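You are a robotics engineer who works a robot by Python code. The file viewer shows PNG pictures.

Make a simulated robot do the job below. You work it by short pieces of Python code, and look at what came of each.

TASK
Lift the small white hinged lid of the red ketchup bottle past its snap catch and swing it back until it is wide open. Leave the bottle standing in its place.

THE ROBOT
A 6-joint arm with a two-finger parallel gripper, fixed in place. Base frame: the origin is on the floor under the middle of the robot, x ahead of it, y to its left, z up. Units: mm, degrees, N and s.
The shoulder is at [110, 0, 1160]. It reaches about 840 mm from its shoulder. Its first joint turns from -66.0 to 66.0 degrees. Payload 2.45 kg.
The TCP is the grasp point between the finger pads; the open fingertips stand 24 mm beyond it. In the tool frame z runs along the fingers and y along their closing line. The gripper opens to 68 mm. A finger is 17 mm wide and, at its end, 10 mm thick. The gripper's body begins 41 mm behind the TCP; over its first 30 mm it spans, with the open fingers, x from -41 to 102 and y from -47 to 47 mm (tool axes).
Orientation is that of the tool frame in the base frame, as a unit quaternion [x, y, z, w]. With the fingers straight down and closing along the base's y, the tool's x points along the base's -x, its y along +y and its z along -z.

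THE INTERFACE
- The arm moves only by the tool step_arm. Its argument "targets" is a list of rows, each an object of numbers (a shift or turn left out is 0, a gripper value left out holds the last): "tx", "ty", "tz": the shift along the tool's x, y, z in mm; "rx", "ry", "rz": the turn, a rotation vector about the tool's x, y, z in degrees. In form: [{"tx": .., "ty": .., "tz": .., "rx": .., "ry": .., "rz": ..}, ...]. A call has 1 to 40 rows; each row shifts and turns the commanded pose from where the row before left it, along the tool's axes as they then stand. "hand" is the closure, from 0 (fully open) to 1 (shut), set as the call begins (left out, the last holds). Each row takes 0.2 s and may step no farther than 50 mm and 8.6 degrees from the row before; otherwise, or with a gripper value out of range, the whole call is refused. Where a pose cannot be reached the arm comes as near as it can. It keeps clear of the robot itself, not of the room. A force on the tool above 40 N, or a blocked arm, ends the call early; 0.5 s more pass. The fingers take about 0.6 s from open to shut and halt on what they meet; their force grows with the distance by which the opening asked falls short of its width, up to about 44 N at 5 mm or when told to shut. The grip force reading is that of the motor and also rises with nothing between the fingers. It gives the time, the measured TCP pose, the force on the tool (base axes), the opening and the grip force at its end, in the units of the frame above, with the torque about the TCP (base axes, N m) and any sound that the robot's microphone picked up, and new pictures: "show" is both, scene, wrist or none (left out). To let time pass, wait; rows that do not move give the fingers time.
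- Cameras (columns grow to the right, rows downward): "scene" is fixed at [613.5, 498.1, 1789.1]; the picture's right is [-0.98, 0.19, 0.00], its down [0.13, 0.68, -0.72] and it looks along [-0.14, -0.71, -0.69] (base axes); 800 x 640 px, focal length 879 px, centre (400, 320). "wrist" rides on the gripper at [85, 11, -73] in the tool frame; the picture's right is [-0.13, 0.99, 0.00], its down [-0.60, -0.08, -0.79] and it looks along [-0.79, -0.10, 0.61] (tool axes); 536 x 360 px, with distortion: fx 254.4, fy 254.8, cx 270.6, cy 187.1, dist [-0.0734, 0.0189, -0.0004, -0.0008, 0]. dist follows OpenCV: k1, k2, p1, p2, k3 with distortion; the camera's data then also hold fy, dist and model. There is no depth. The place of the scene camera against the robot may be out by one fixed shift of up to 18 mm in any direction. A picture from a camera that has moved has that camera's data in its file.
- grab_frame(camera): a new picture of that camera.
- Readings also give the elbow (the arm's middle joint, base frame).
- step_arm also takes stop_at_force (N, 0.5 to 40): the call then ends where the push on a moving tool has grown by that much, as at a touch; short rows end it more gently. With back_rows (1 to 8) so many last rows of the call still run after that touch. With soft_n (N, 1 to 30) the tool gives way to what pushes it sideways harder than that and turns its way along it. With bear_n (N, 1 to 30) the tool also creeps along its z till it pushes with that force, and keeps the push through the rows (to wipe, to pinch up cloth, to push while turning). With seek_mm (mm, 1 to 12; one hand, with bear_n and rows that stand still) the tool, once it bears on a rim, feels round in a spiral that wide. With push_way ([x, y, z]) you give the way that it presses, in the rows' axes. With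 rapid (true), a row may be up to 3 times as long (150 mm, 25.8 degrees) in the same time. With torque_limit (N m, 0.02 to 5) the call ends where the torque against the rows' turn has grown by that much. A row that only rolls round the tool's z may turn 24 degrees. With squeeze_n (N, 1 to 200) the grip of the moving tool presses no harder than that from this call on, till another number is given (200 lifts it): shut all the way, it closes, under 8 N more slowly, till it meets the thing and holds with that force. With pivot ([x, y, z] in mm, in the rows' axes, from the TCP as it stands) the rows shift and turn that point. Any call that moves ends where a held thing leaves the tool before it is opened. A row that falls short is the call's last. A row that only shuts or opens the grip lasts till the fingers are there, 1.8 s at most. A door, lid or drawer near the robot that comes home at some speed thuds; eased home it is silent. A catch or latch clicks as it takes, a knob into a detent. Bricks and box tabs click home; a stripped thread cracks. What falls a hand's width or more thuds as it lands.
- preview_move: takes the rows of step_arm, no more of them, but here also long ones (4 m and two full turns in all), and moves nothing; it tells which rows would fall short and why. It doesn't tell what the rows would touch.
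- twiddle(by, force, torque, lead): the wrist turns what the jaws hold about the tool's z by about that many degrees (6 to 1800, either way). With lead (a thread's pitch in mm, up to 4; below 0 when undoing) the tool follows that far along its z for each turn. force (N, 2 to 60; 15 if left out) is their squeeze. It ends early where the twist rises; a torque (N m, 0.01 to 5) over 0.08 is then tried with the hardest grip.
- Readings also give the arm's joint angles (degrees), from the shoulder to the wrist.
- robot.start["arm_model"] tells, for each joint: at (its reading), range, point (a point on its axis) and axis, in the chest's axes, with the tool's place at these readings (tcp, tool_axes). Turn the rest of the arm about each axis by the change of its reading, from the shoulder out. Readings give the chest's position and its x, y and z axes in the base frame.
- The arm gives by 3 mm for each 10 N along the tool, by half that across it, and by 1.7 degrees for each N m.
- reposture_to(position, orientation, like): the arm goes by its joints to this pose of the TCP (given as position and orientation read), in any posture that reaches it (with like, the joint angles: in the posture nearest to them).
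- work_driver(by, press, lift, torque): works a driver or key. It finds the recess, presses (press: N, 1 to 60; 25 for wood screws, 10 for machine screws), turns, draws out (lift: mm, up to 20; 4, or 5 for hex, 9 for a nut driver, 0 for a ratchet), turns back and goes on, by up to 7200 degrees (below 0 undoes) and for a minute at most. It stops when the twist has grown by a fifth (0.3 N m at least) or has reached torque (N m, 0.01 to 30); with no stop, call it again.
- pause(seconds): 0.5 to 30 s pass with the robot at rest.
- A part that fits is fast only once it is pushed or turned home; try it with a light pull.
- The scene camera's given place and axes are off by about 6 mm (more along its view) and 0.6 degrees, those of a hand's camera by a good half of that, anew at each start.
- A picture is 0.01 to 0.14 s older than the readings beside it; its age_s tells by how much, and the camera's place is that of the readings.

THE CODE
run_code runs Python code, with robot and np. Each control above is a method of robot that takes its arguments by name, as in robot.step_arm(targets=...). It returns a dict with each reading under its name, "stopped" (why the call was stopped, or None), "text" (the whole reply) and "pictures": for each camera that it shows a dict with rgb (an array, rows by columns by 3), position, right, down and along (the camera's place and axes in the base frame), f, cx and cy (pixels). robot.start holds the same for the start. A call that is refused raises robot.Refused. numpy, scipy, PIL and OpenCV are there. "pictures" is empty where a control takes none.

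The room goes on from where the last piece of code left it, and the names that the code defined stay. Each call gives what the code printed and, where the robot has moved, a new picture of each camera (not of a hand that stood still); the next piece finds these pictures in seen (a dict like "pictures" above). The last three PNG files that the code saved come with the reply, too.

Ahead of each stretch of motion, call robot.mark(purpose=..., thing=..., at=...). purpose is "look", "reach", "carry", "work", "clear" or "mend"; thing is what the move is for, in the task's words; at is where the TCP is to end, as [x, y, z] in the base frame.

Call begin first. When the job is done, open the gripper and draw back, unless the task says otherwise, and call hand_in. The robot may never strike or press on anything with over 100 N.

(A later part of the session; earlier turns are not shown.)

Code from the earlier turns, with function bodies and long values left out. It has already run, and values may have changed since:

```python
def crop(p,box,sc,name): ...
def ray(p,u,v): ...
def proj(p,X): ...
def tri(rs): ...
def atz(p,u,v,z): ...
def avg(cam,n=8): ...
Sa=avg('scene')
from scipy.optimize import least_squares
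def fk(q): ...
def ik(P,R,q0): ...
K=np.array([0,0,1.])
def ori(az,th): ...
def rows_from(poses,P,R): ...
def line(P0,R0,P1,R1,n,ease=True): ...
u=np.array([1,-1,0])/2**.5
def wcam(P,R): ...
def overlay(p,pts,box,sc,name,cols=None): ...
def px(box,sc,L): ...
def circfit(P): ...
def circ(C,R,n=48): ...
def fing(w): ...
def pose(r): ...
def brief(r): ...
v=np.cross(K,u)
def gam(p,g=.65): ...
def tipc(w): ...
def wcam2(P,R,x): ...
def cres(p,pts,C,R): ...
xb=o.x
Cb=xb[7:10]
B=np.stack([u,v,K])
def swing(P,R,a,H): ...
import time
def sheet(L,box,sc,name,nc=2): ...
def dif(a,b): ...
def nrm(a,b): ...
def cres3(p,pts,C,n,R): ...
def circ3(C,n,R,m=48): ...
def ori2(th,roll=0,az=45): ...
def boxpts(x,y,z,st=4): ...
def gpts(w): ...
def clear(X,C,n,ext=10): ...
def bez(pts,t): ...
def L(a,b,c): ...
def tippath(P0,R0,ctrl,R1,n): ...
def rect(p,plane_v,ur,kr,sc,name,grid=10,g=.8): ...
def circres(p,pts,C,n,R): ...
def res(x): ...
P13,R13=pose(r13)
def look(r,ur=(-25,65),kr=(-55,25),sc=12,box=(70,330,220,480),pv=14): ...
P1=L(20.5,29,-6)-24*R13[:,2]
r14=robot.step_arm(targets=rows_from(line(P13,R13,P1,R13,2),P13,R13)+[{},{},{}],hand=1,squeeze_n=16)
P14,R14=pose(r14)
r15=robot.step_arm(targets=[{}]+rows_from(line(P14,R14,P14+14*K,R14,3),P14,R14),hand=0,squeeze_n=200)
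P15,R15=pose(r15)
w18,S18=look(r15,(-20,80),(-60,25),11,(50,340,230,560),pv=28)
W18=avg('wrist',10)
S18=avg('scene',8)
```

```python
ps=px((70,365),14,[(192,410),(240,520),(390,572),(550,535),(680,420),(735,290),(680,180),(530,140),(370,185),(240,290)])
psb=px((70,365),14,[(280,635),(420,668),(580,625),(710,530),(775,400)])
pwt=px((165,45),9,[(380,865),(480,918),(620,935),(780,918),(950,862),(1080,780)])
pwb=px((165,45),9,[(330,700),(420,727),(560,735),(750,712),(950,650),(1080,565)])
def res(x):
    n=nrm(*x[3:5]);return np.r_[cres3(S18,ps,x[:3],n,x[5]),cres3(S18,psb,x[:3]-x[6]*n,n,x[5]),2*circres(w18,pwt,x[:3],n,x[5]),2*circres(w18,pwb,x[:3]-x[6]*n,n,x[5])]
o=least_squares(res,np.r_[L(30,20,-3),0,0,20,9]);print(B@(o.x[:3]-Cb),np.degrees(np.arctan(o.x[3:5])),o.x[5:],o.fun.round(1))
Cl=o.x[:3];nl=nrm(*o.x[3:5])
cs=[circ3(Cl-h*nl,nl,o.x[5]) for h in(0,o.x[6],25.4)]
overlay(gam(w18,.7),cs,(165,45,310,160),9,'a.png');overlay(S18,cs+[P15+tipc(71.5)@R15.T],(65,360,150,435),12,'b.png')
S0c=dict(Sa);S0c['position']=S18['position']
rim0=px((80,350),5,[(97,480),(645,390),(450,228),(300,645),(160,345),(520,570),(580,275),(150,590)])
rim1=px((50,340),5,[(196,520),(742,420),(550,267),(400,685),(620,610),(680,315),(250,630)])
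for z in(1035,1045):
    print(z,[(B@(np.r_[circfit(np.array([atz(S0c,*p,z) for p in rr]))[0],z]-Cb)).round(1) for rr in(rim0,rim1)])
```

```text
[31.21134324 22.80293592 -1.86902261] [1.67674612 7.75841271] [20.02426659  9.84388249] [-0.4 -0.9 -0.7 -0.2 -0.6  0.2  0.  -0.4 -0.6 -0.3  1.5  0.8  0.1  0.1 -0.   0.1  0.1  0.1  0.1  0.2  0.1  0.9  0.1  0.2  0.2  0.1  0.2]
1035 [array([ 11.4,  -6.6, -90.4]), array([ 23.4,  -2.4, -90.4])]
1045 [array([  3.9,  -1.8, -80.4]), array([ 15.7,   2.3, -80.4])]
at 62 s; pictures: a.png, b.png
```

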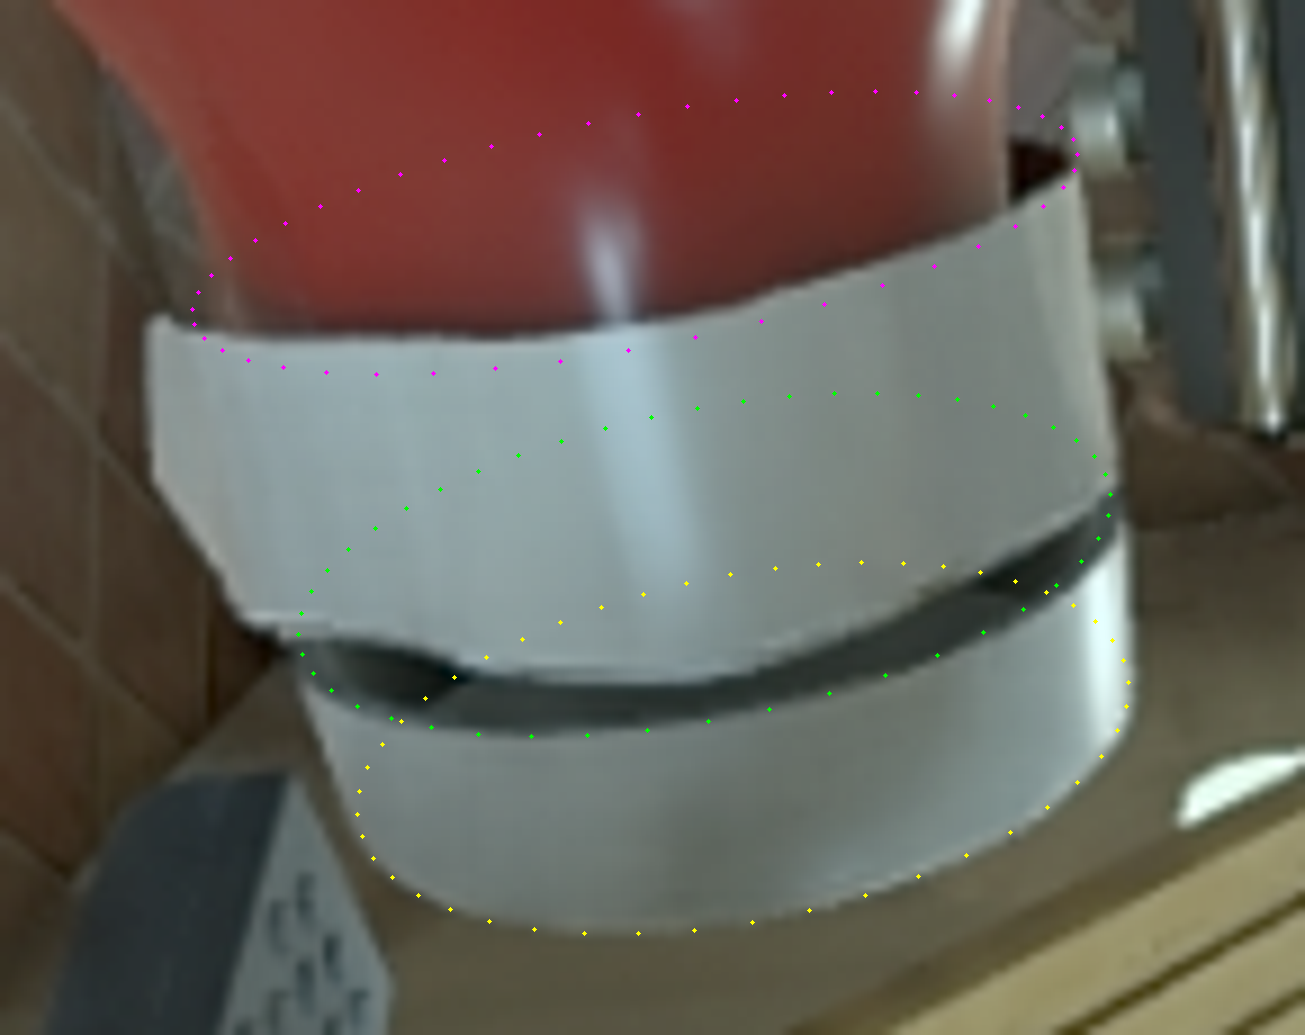

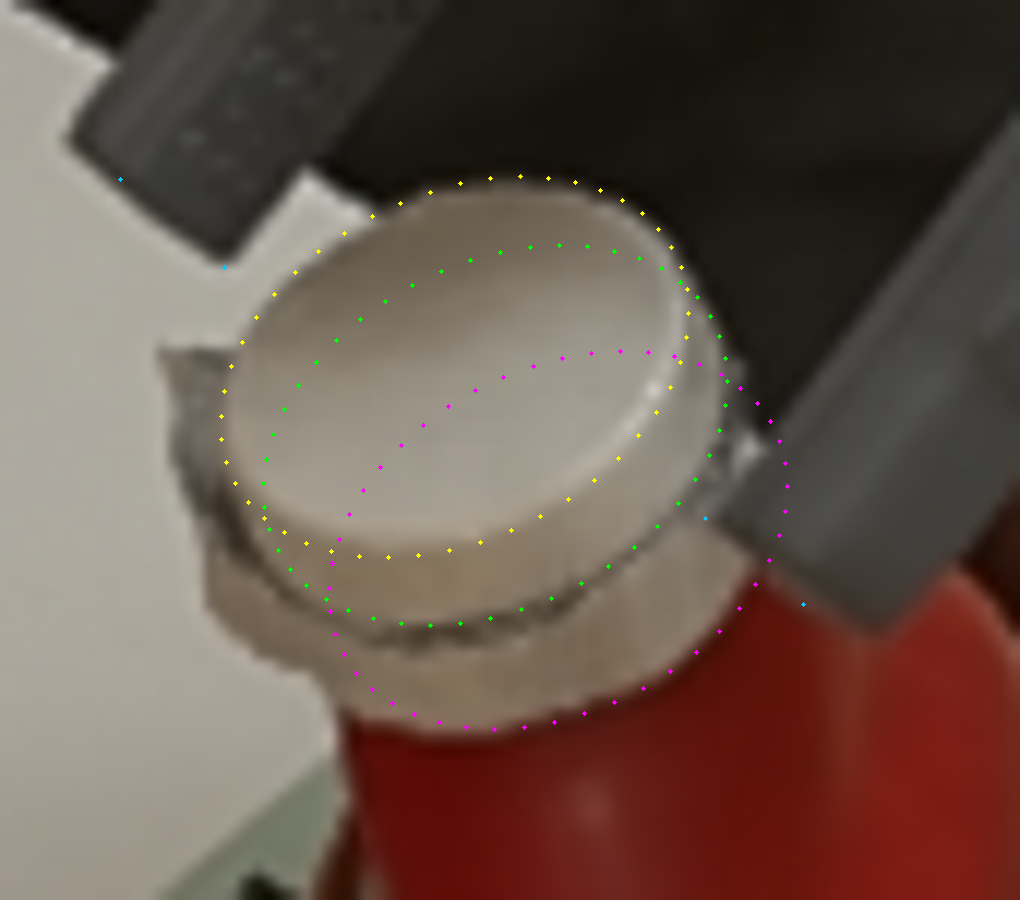

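```python
R1=ori2(70,-2);P1=L(31,32,-4.3)-24*R1[:,2]
robot.mark(purpose='reach',thing='white hinged lid of the ketchup bottle',at=[float(x) for x in P1.round()])
path=tippath(P15,R15,[L(31,32,6),L(31,32,-4.3)],R1,5)
r16=robot.step_arm(targets=rows_from(path,P15,R15),hand=0.3)
brief(r16);P16,R16=pose(r16)
w19,S19=look(r16,(-15,80),(-55,25),11,(50,340,200,490),pv=23)
```

```text
{'stopped': None, 'clock': 63.0, 'position': [762.8, -156.8, 1129.8], 'orientation': [-0.303, 0.762, 0.233, 0.523], 'contact_force': [-0.1, 0.0, 2.9], 'torque': [-0.02, -0.07, -0.01], 'width': 47.5, 'gripper_force': 0.0, 'joint angles': [27.2, 56.6, 0.0, 58.6, 78.0, 66.5, -107.2], "joints allow a turn about the tool's z of": [280.0, -60.0]}
tip [30.5 31.4 -3.8] F uvk [-0.1 -0.1  2.9] T [ 0.04 -0.06 -0.01]
at 63 s; pictures: scene, wrist, a.png, b.png
```

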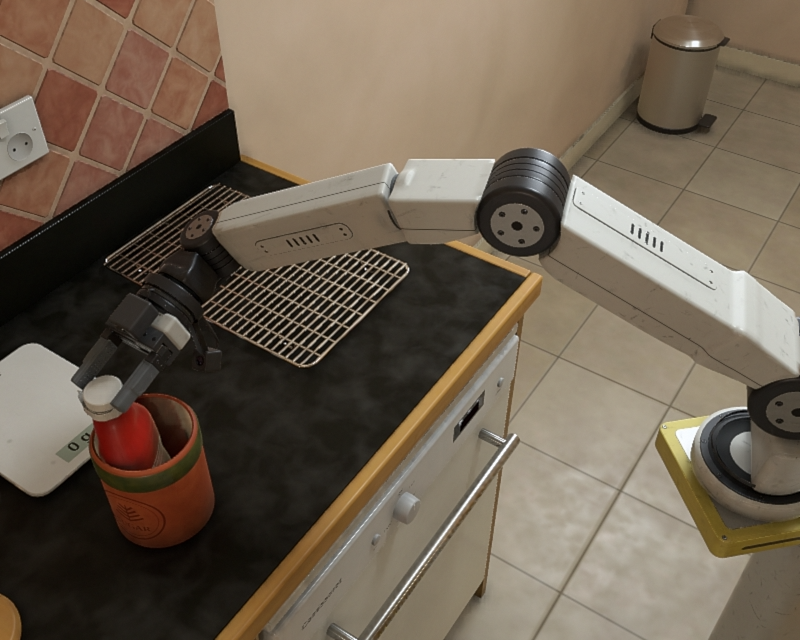

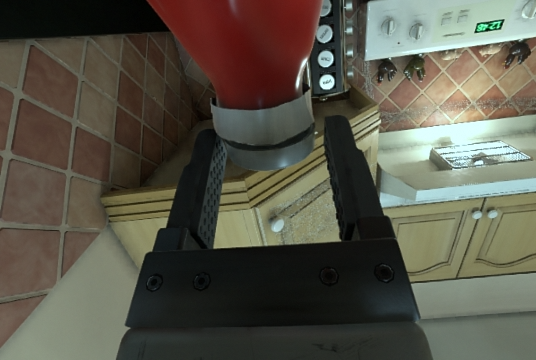

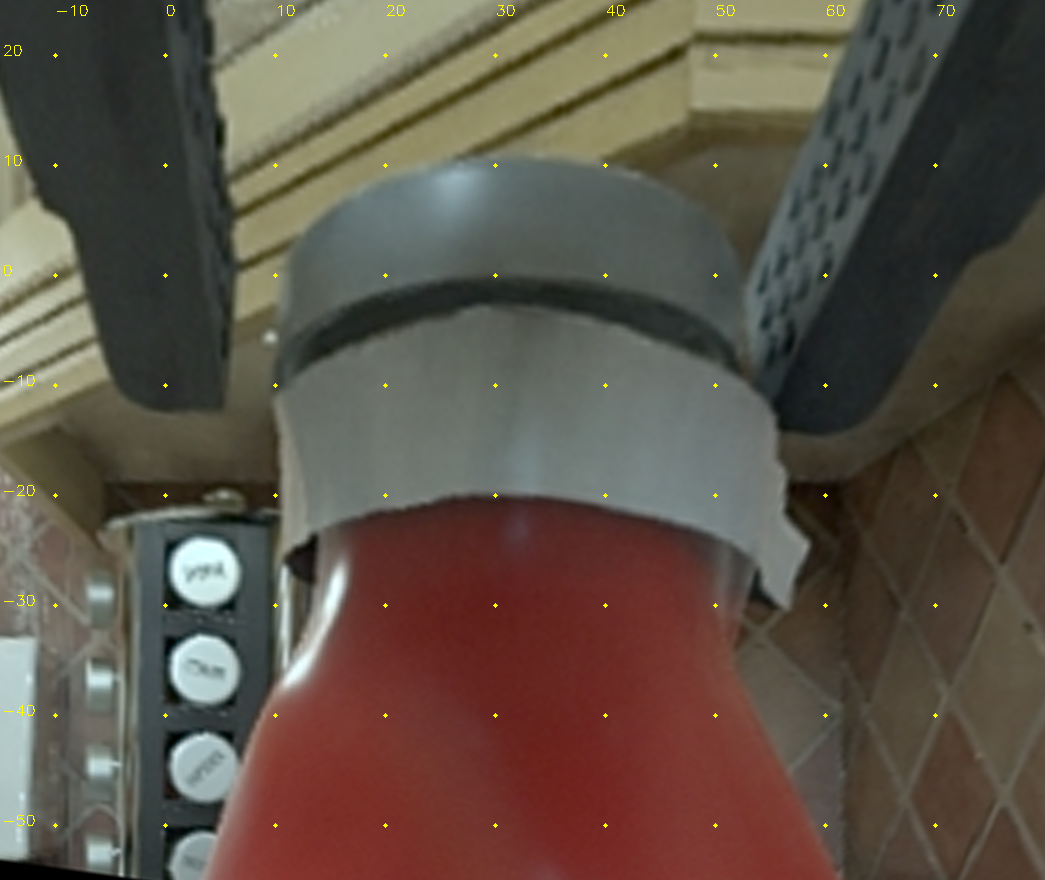

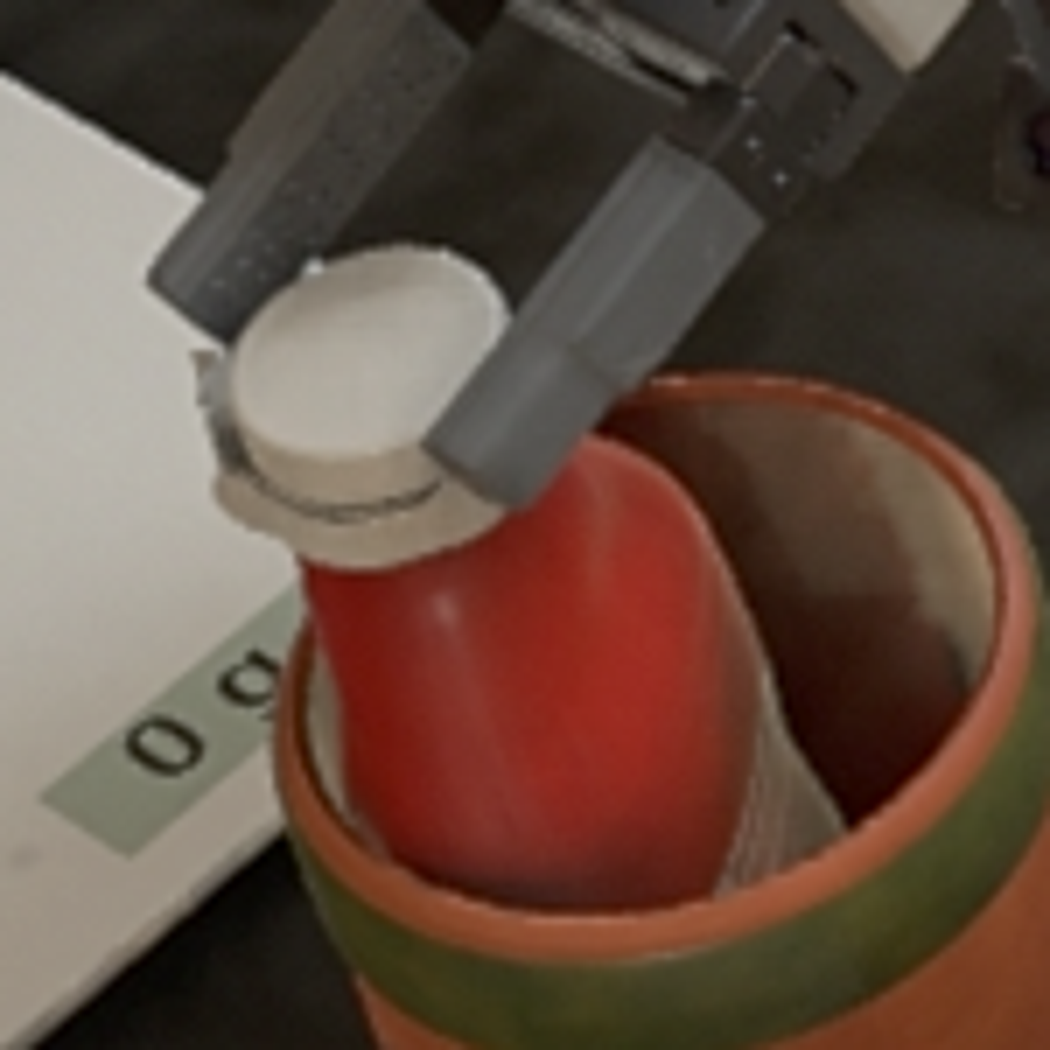

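```python
def rep(r):
    P,R=pose(r);print(r['clock'],'tip',(B@(P+24*R[:,2]-Cb)).round(1),'F',(B@r.get('mean force',r['contact_force'])).round(1),'T',(B@r['torque']).round(2),'w',r['width'],r['gripper_force'],r['stopped'],[l for l in r['text'].split('\n') if 'sound' in l or 'heard' in l or 'click' in l])
robot.mark(purpose='work',thing='white hinged lid of the ketchup bottle',at=[float(x) for x in (P16+9*K).round()])
r17=robot.step_arm(targets=rows_from([(P16+1.8*K+1.5*v,R16)],P16,R16)+[{},{},{}],hand=1,squeeze_n=20);rep(r17)
if r17['gripper_force']<12 and r17['width']>36:
    r17=robot.step_arm(targets=[{}]);rep(r17)
P17,R17=pose(r17);r18=r17
if r17['gripper_force']>12 and 34<r17['width']<42:
    r18=robot.step_arm(targets=rows_from(line(P17,R17,P17+7*K,R17,3),P17,R17)+[{},{}]);rep(r18)
P18,R18=pose(r18)
w20,S20=look(r18,(-15,80),(-50,30),11,(50,340,200,490),pv=23)
```

```text
64.5 tip [30.9 31.9 -0. ] F [-0.  -1.4  5. ] T [ 0.    0.06 -0.06] w 36.5 17.2 None []
66.7 tip [30.  34.7  6.7] F [-0.  -0.   4.9] T [ 0.09 -0.01  0.01] w 0.0 0.0 stopped in row 5: the held thing left the tool; the commanded pose is now the measured one []
tip [30.  34.7  6.7] F uvk [ 0.3 -0.3  2.9] T [ 0.09 -0.01  0.01]
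at 67 s; pictures: scene, wrist, a.png, b.png
```

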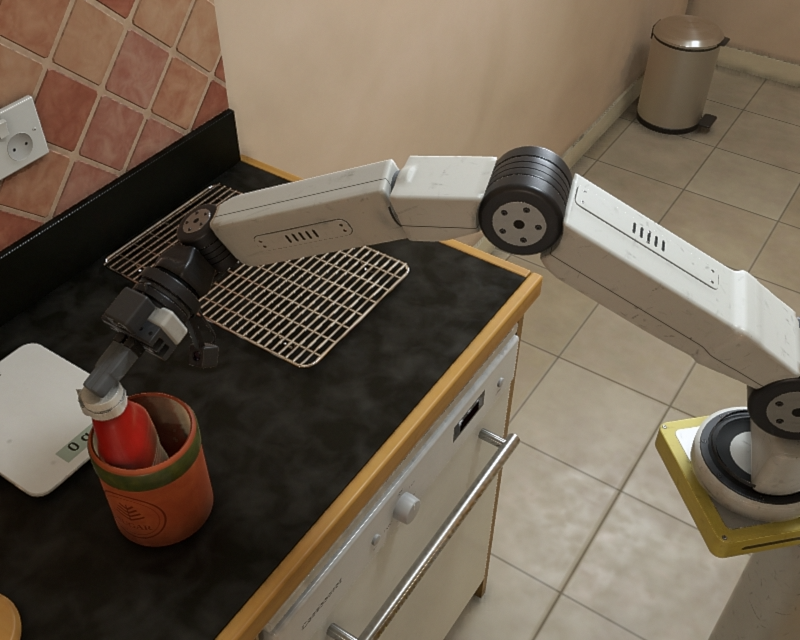

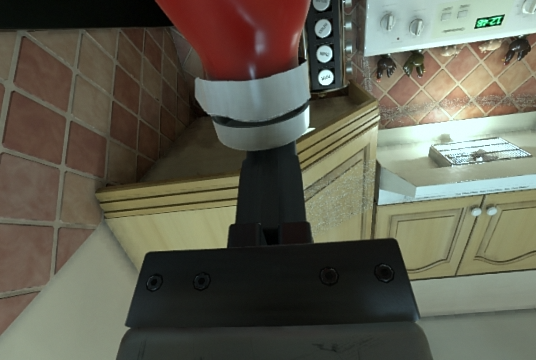

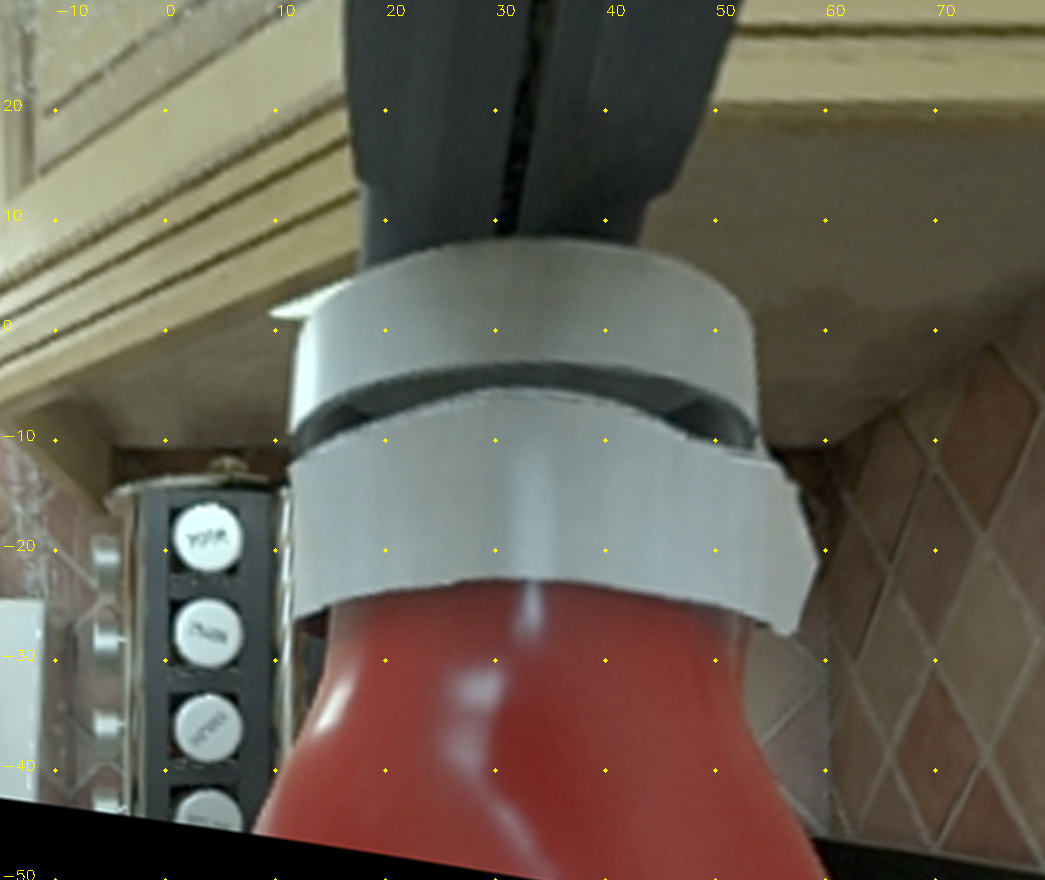

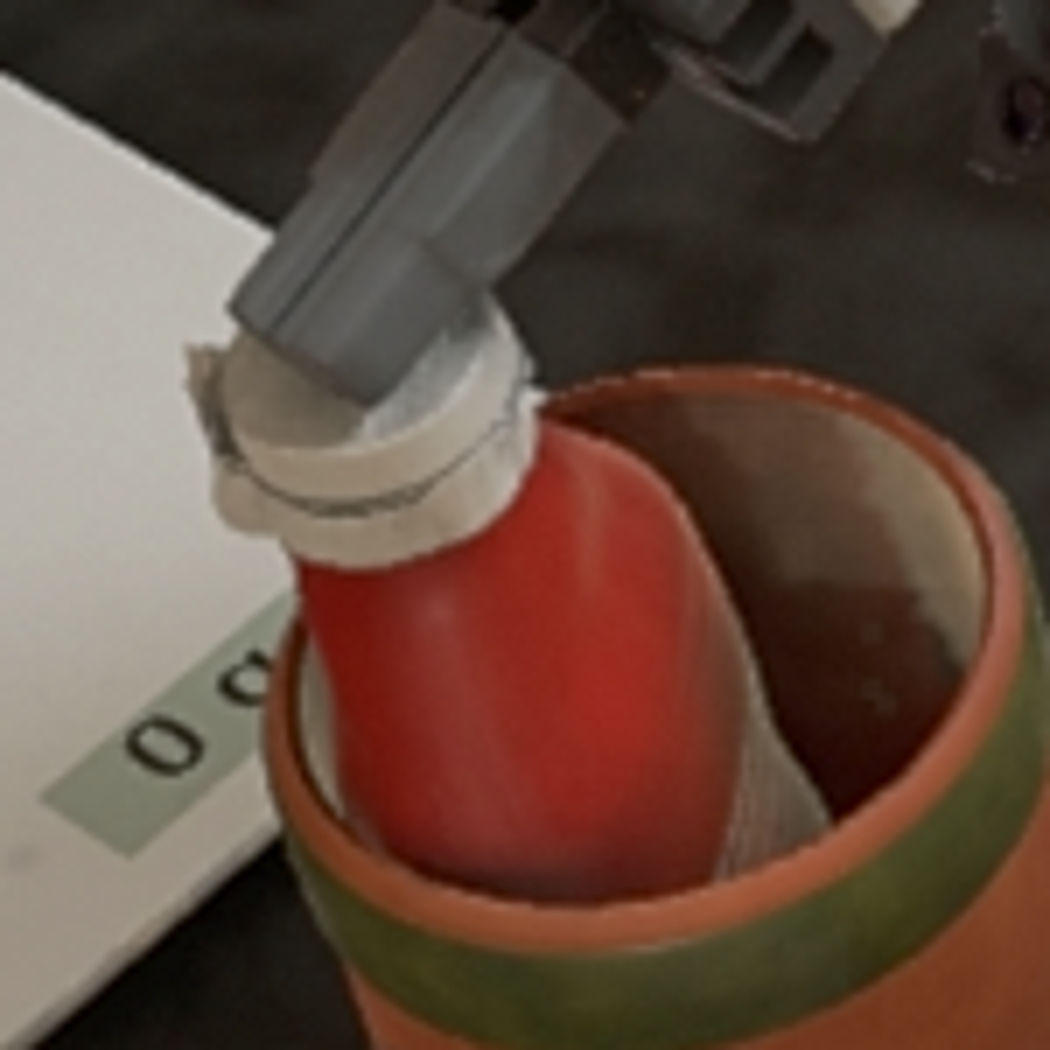

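```python
R1=ori2(80,12);P1=L(31.5,26,-28)-24*R1[:,2]
path=[(P18+2*K,R18),(P18+3*K,R18)]+tippath(P18+3*K,R18,[L(32,30,8),L(31.5,26,-28)],R1,7)
robot.mark(purpose='reach',thing='white hinged lid of the ketchup bottle',at=[float(x) for x in P1.round()])
r19=robot.step_arm(targets=rows_from(path,P18,R18),hand=0.04,squeeze_n=200);rep(r19)
P19,R19=pose(r19)
w21,S21=look(r19,(-15,80),(-60,20),11,(50,340,200,490),pv=19)
```

```text
69.2 tip [ 32.7  24.3 -28.3] F [ 0.4 -0.1 -0.3] T [ 0.    0.   -0.03] w 65.5 0.1 None []
tip [ 32.7  24.3 -28.3] F uvk [ 0.4 -0.1 -0.3] T [ 0.    0.   -0.03]
at 69 s; pictures: scene, wrist, a.png, b.png
```

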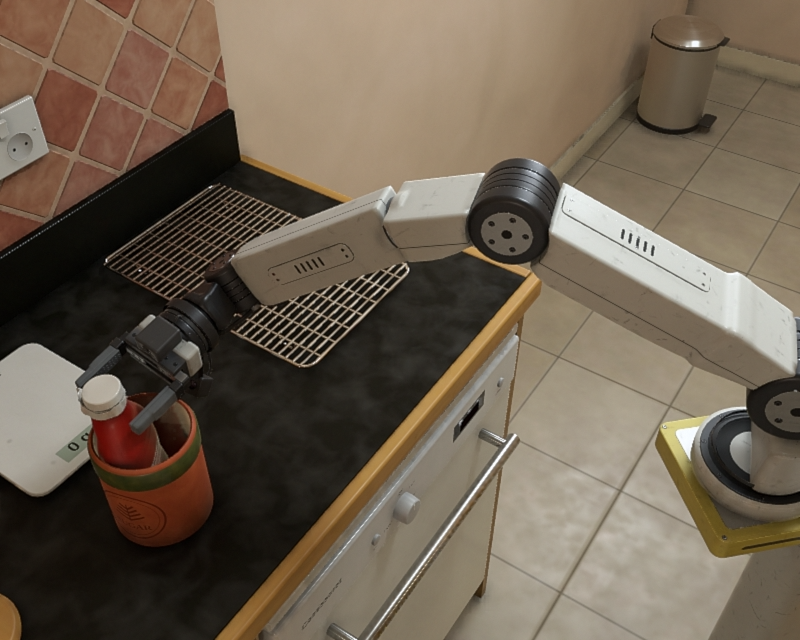

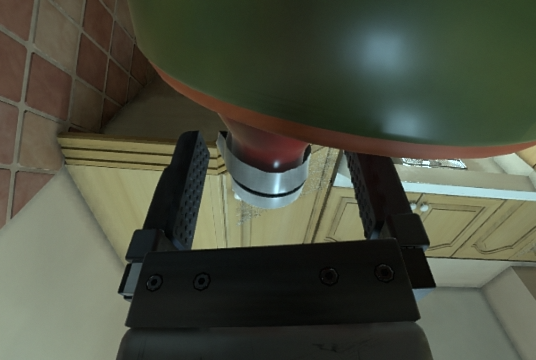

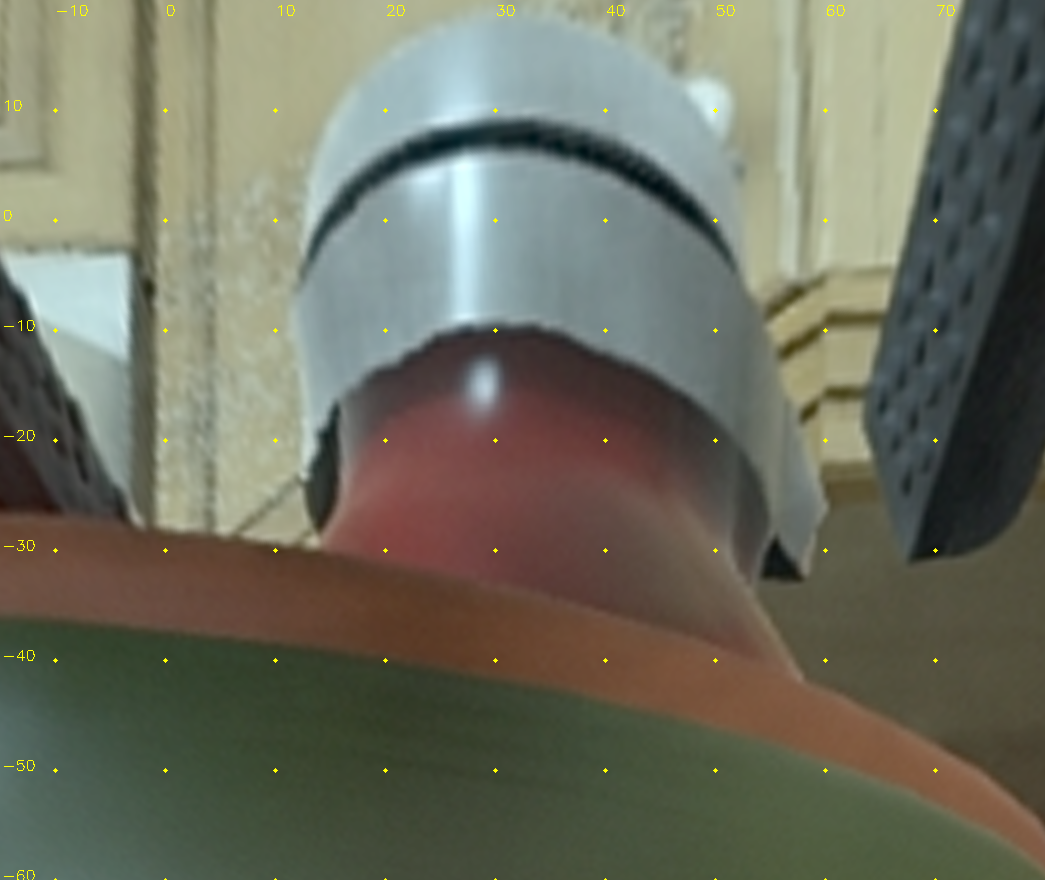

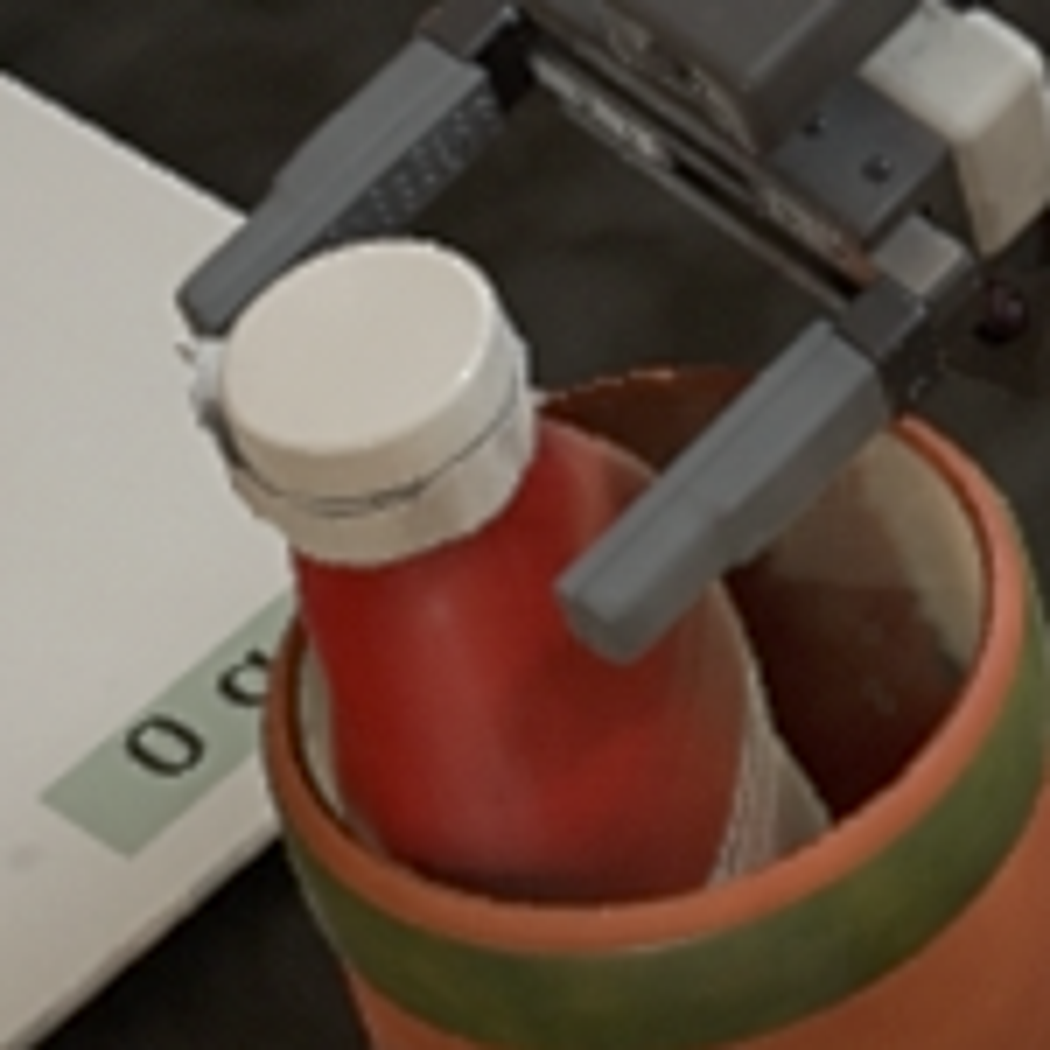

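```python
robot.mark(purpose='work',thing='white hinged lid of the ketchup bottle',at=[float(x) for x in (P19+4*v+9*K).round()])
r20=robot.step_arm(targets=rows_from([(P19+4*v-1*u,R19)],P19,R19)+[{},{},{},{}],hand=1,squeeze_n=14);rep(r20)
for i in range(3):
    if r20['gripper_force']<9 and r20['width']>30:
        r20=robot.step_arm(targets=[{}]);rep(r20)
P20,R20=pose(r20);r21=r20
Wx=avg('wrist',1);Sx=avg('scene',1)
if r20['gripper_force']>=9 and 28<r20['width']<44:
    r21=robot.step_arm(targets=rows_from(line(P20,R20,P20+8*K,R20,4),P20,R20),stop_at_force=20);rep(r21)
P21,R21=pose(r21)
w22,S22=look(r21,(-15,80),(-50,30),11,(50,340,200,490),pv=19)
sheet([Wx,w22],(190,110,350,240),4,'c.png')
print(r21['text'])
```

```text
70.9 tip [ 32.9  30.5 -28. ] F [1.  0.6 0.2] T [ 0.06 -0.06  0.03] w 47.9 6.6 None []
71.9 tip [ 30.7  28.9 -27.7] F [2.9 0.3 2. ] T [ 0.06  0.02 -0.03] w 39.3 4.7 None []
72.7 tip [ 32.1  29.3 -27.6] F [1.3 0.  1. ] T [ 0.06  0.01 -0.05] w 33.7 7.6 None []
73.5 tip [ 32.3  29.  -27.6] F [2.2 0.  2.1] T [ 0.04  0.02 -0.11] w 28.8 8.5 None []
tip [ 32.3  29.  -27.6] F uvk [ 1.9 -0.5  1.9] T [ 0.04  0.02 -0.11]
clock: 73.5
position: [760.6, -159.5, 1101.8]
orientation: [-0.35, 0.679, 0.167, 0.623]
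contact_force: [1.0, -1.7, 1.9]
mean force: [1.56, -1.54, 2.08]
torque: [0.04, -0.01, -0.11]
width: 28.8
gripper_force: 8.5
joint angles: [28.0, 59.6, 0.0, 63.7, 92.5, 68.3, -134.4]
elbow: [365.1, -135.4, 1297.9]
joints allow a turn about the tool's z of: [300.0, -30.0]
chest position: [110.4, -0.8, 1160.5]
chest axes: [[1.0, 0.0, 0.0], [0.0, 1.0, 0.0], [0.0, 0.0, 1.0]]
at 74 s; pictures: scene, wrist, a.png, b.png, c.png
```

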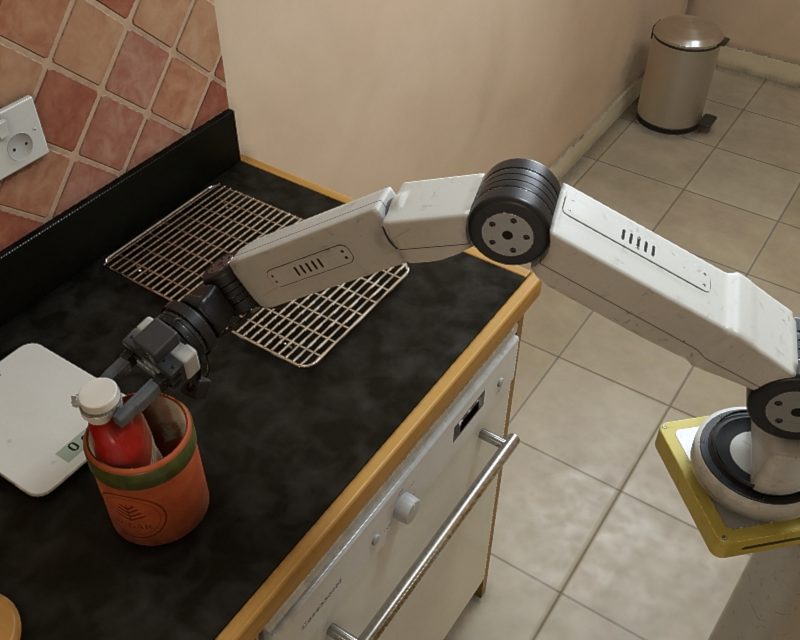

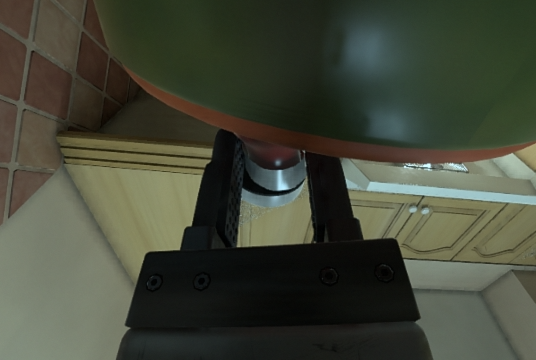

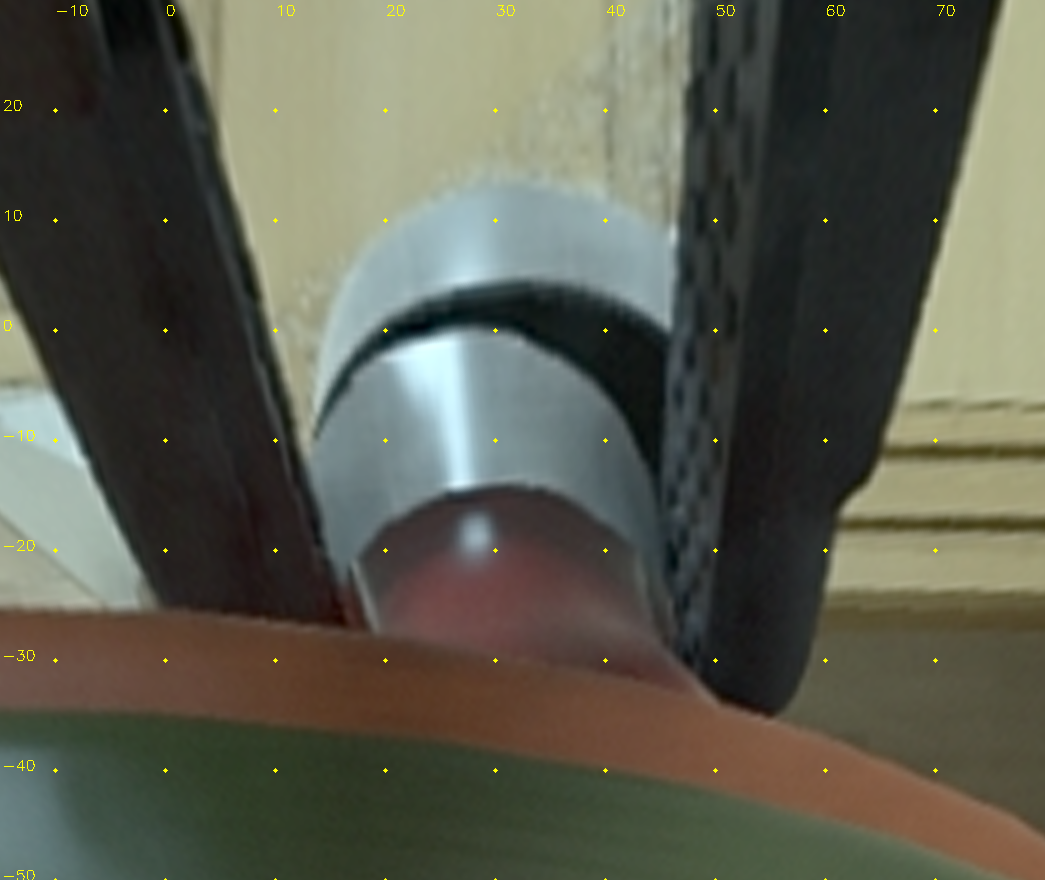

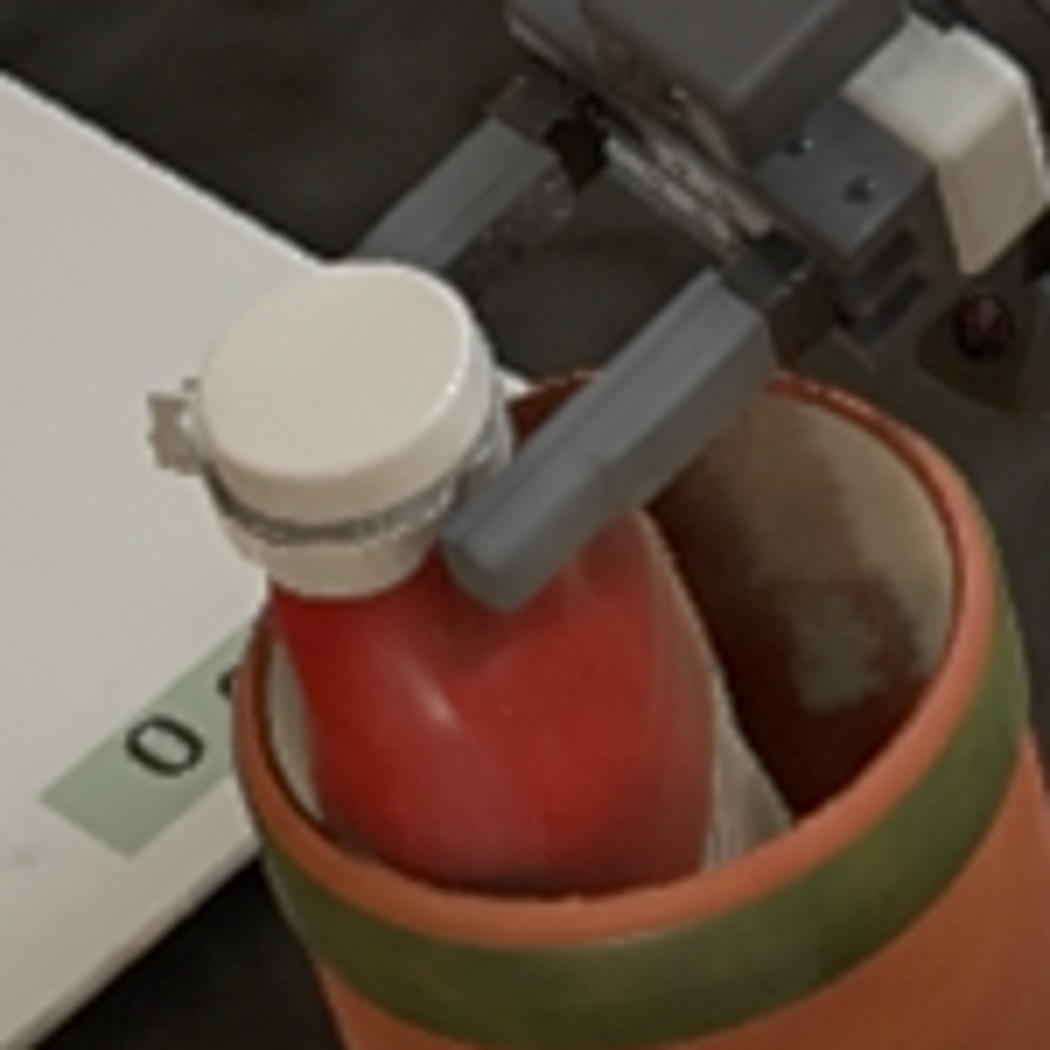

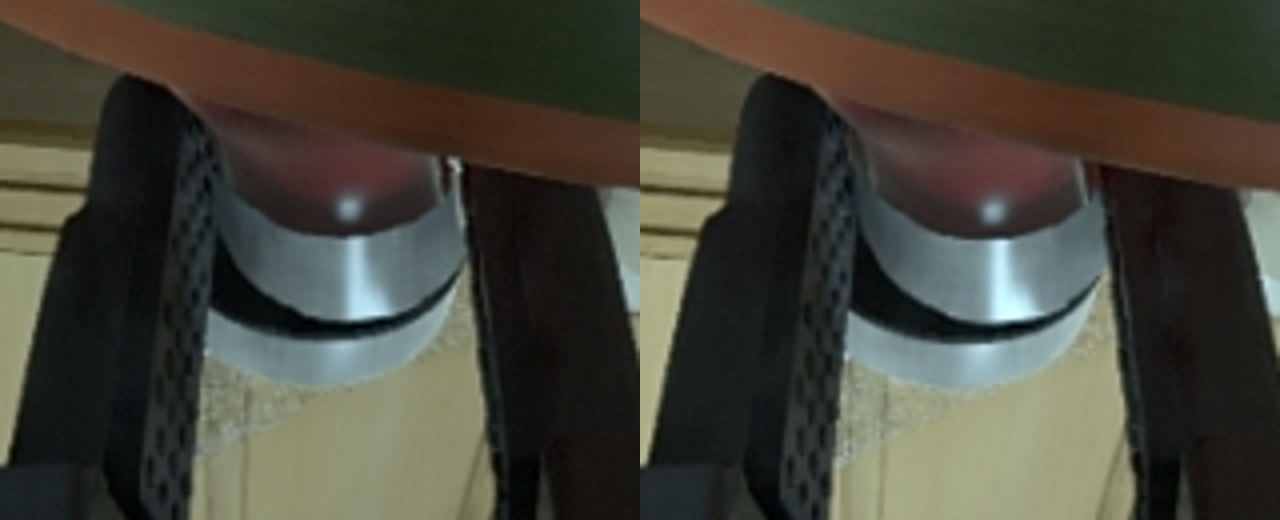

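```python
robot.mark(purpose='work',thing='white hinged lid of the ketchup bottle',at=[float(x) for x in (P20+12*K).round()])
r21=robot.step_arm(targets=rows_from(line(P20,R20,P20+12*K,R20,4),P20,R20),hand=0.52,stop_at_force=20);rep(r21)
P21,R21=pose(r21)
w22,S22=look(r21,(-15,80),(-50,30),11,(50,340,200,490),pv=25)
print(r21['text'])
```

```text
75.3 tip [ 33.2  29.7 -16.3] F [ 2.3 -0.6 -0.5] T [ 0.06  0.03 -0.1 ] w 31.4 2.4 None []
tip [ 33.2  29.7 -16.3] F uvk [ 2.3 -0.6 -0.5] T [ 0.06  0.03 -0.1 ]
clock: 75.3
position: [761.9, -159.8, 1113.2]
orientation: [-0.354, 0.679, 0.169, 0.621]
contact_force: [1.2, -2.1, -0.5]
torque: [0.06, -0.02, -0.1]
width: 31.4
gripper_force: 2.4
joint angles: [28.0, 58.6, 0.0, 63.2, 91.6, 68.6, -132.8]
elbow: [362.3, -134.2, 1300.2]
joints allow a turn about the tool's z of: [300.0, -40.0]
chest position: [110.5, -0.9, 1160.5]
chest axes: [[1.0, 0.0, -0.0001], [0.0, 1.0, 0.0001], [0.0001, -0.0001, 1.0]]
at 75 s; pictures: scene, wrist, a.png, b.png
```

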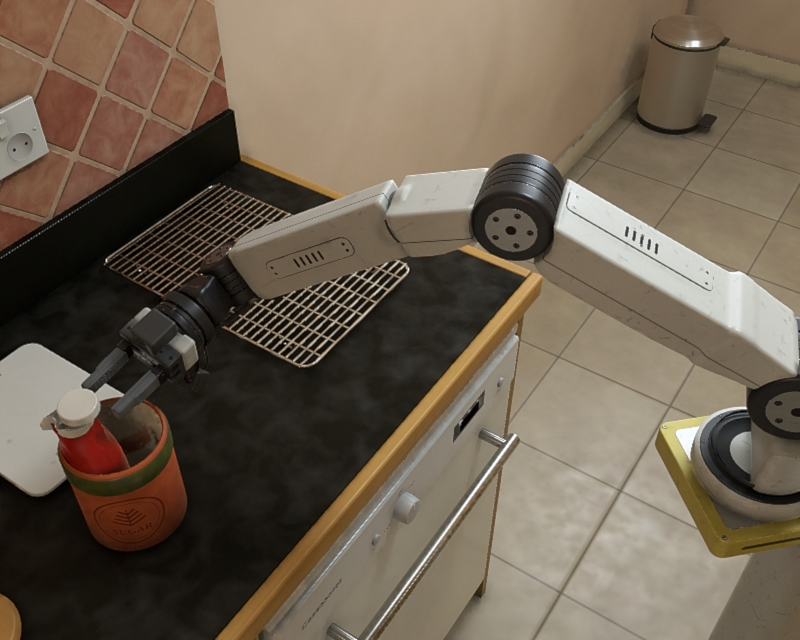

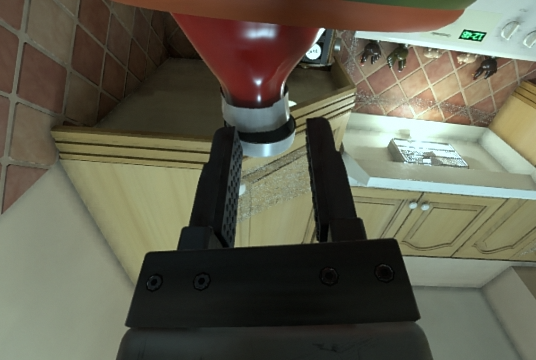

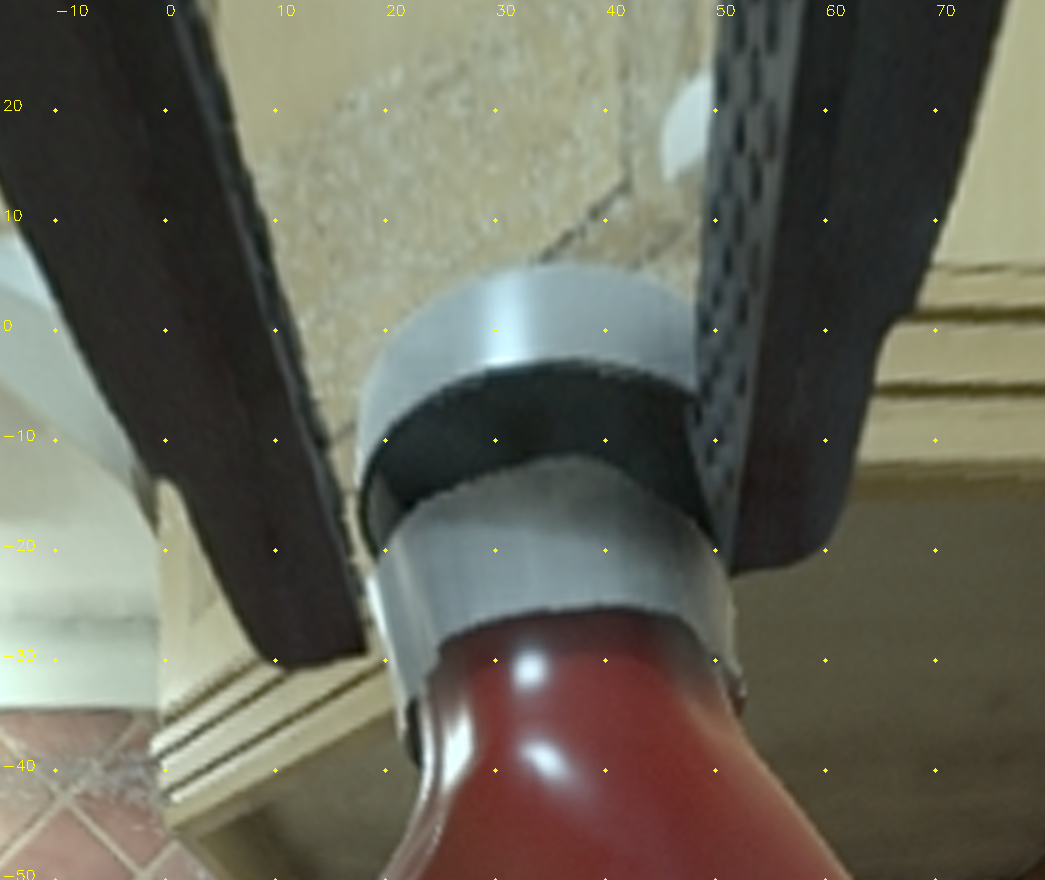

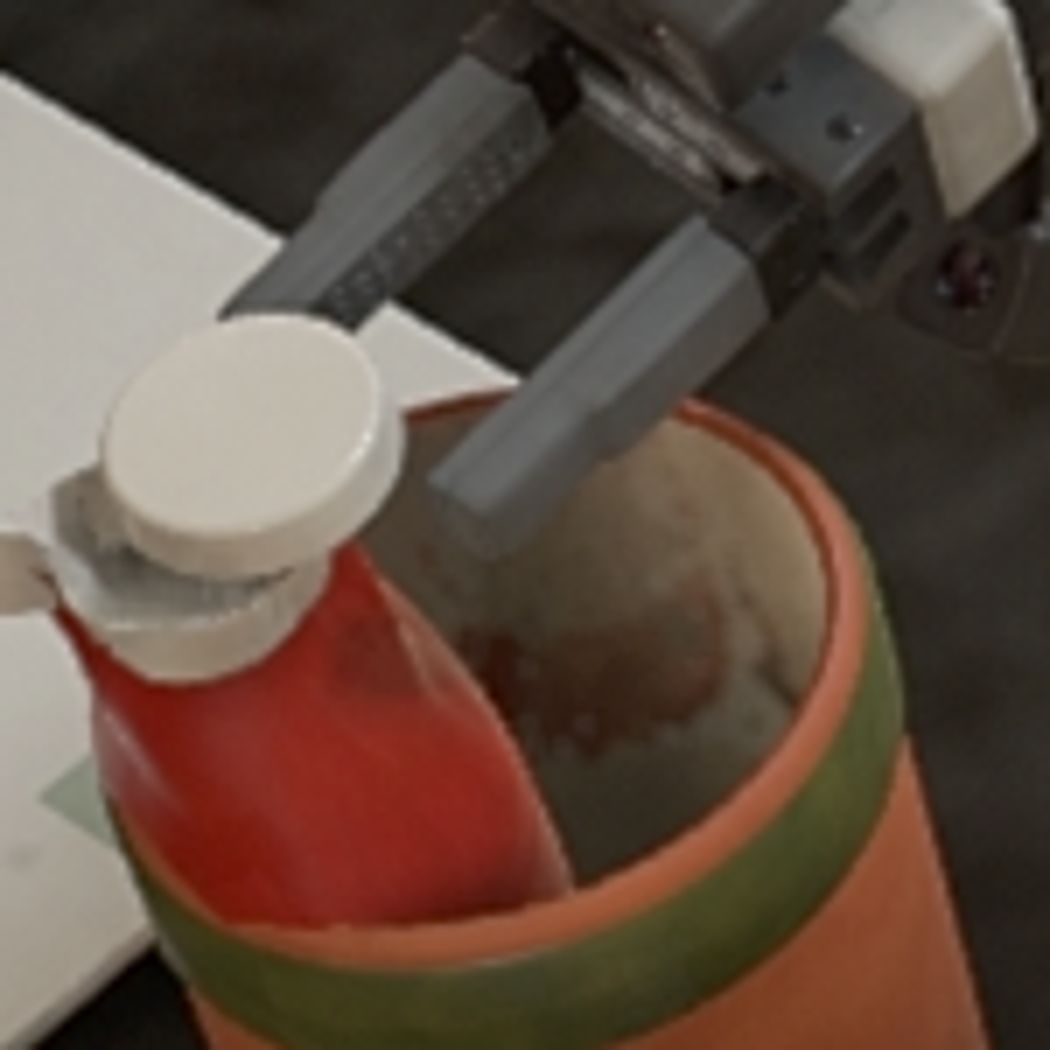

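```python
time.sleep(3)
w23,S23=look(r21,(-15,95),(-70,30),9,(20,370,200,570),pv=55)
sheet([S22,S23],(0,360,200,570),3.5,'b.png')
crop(S23,(20,375,130,470),10,'c.png')
```

```text
tip [ 33.2  29.7 -16.3] F uvk [ 2.3 -0.6 -0.5] T [ 0.06  0.03 -0.1 ]
at 78 s; pictures: a.png, b.png, c.png
```

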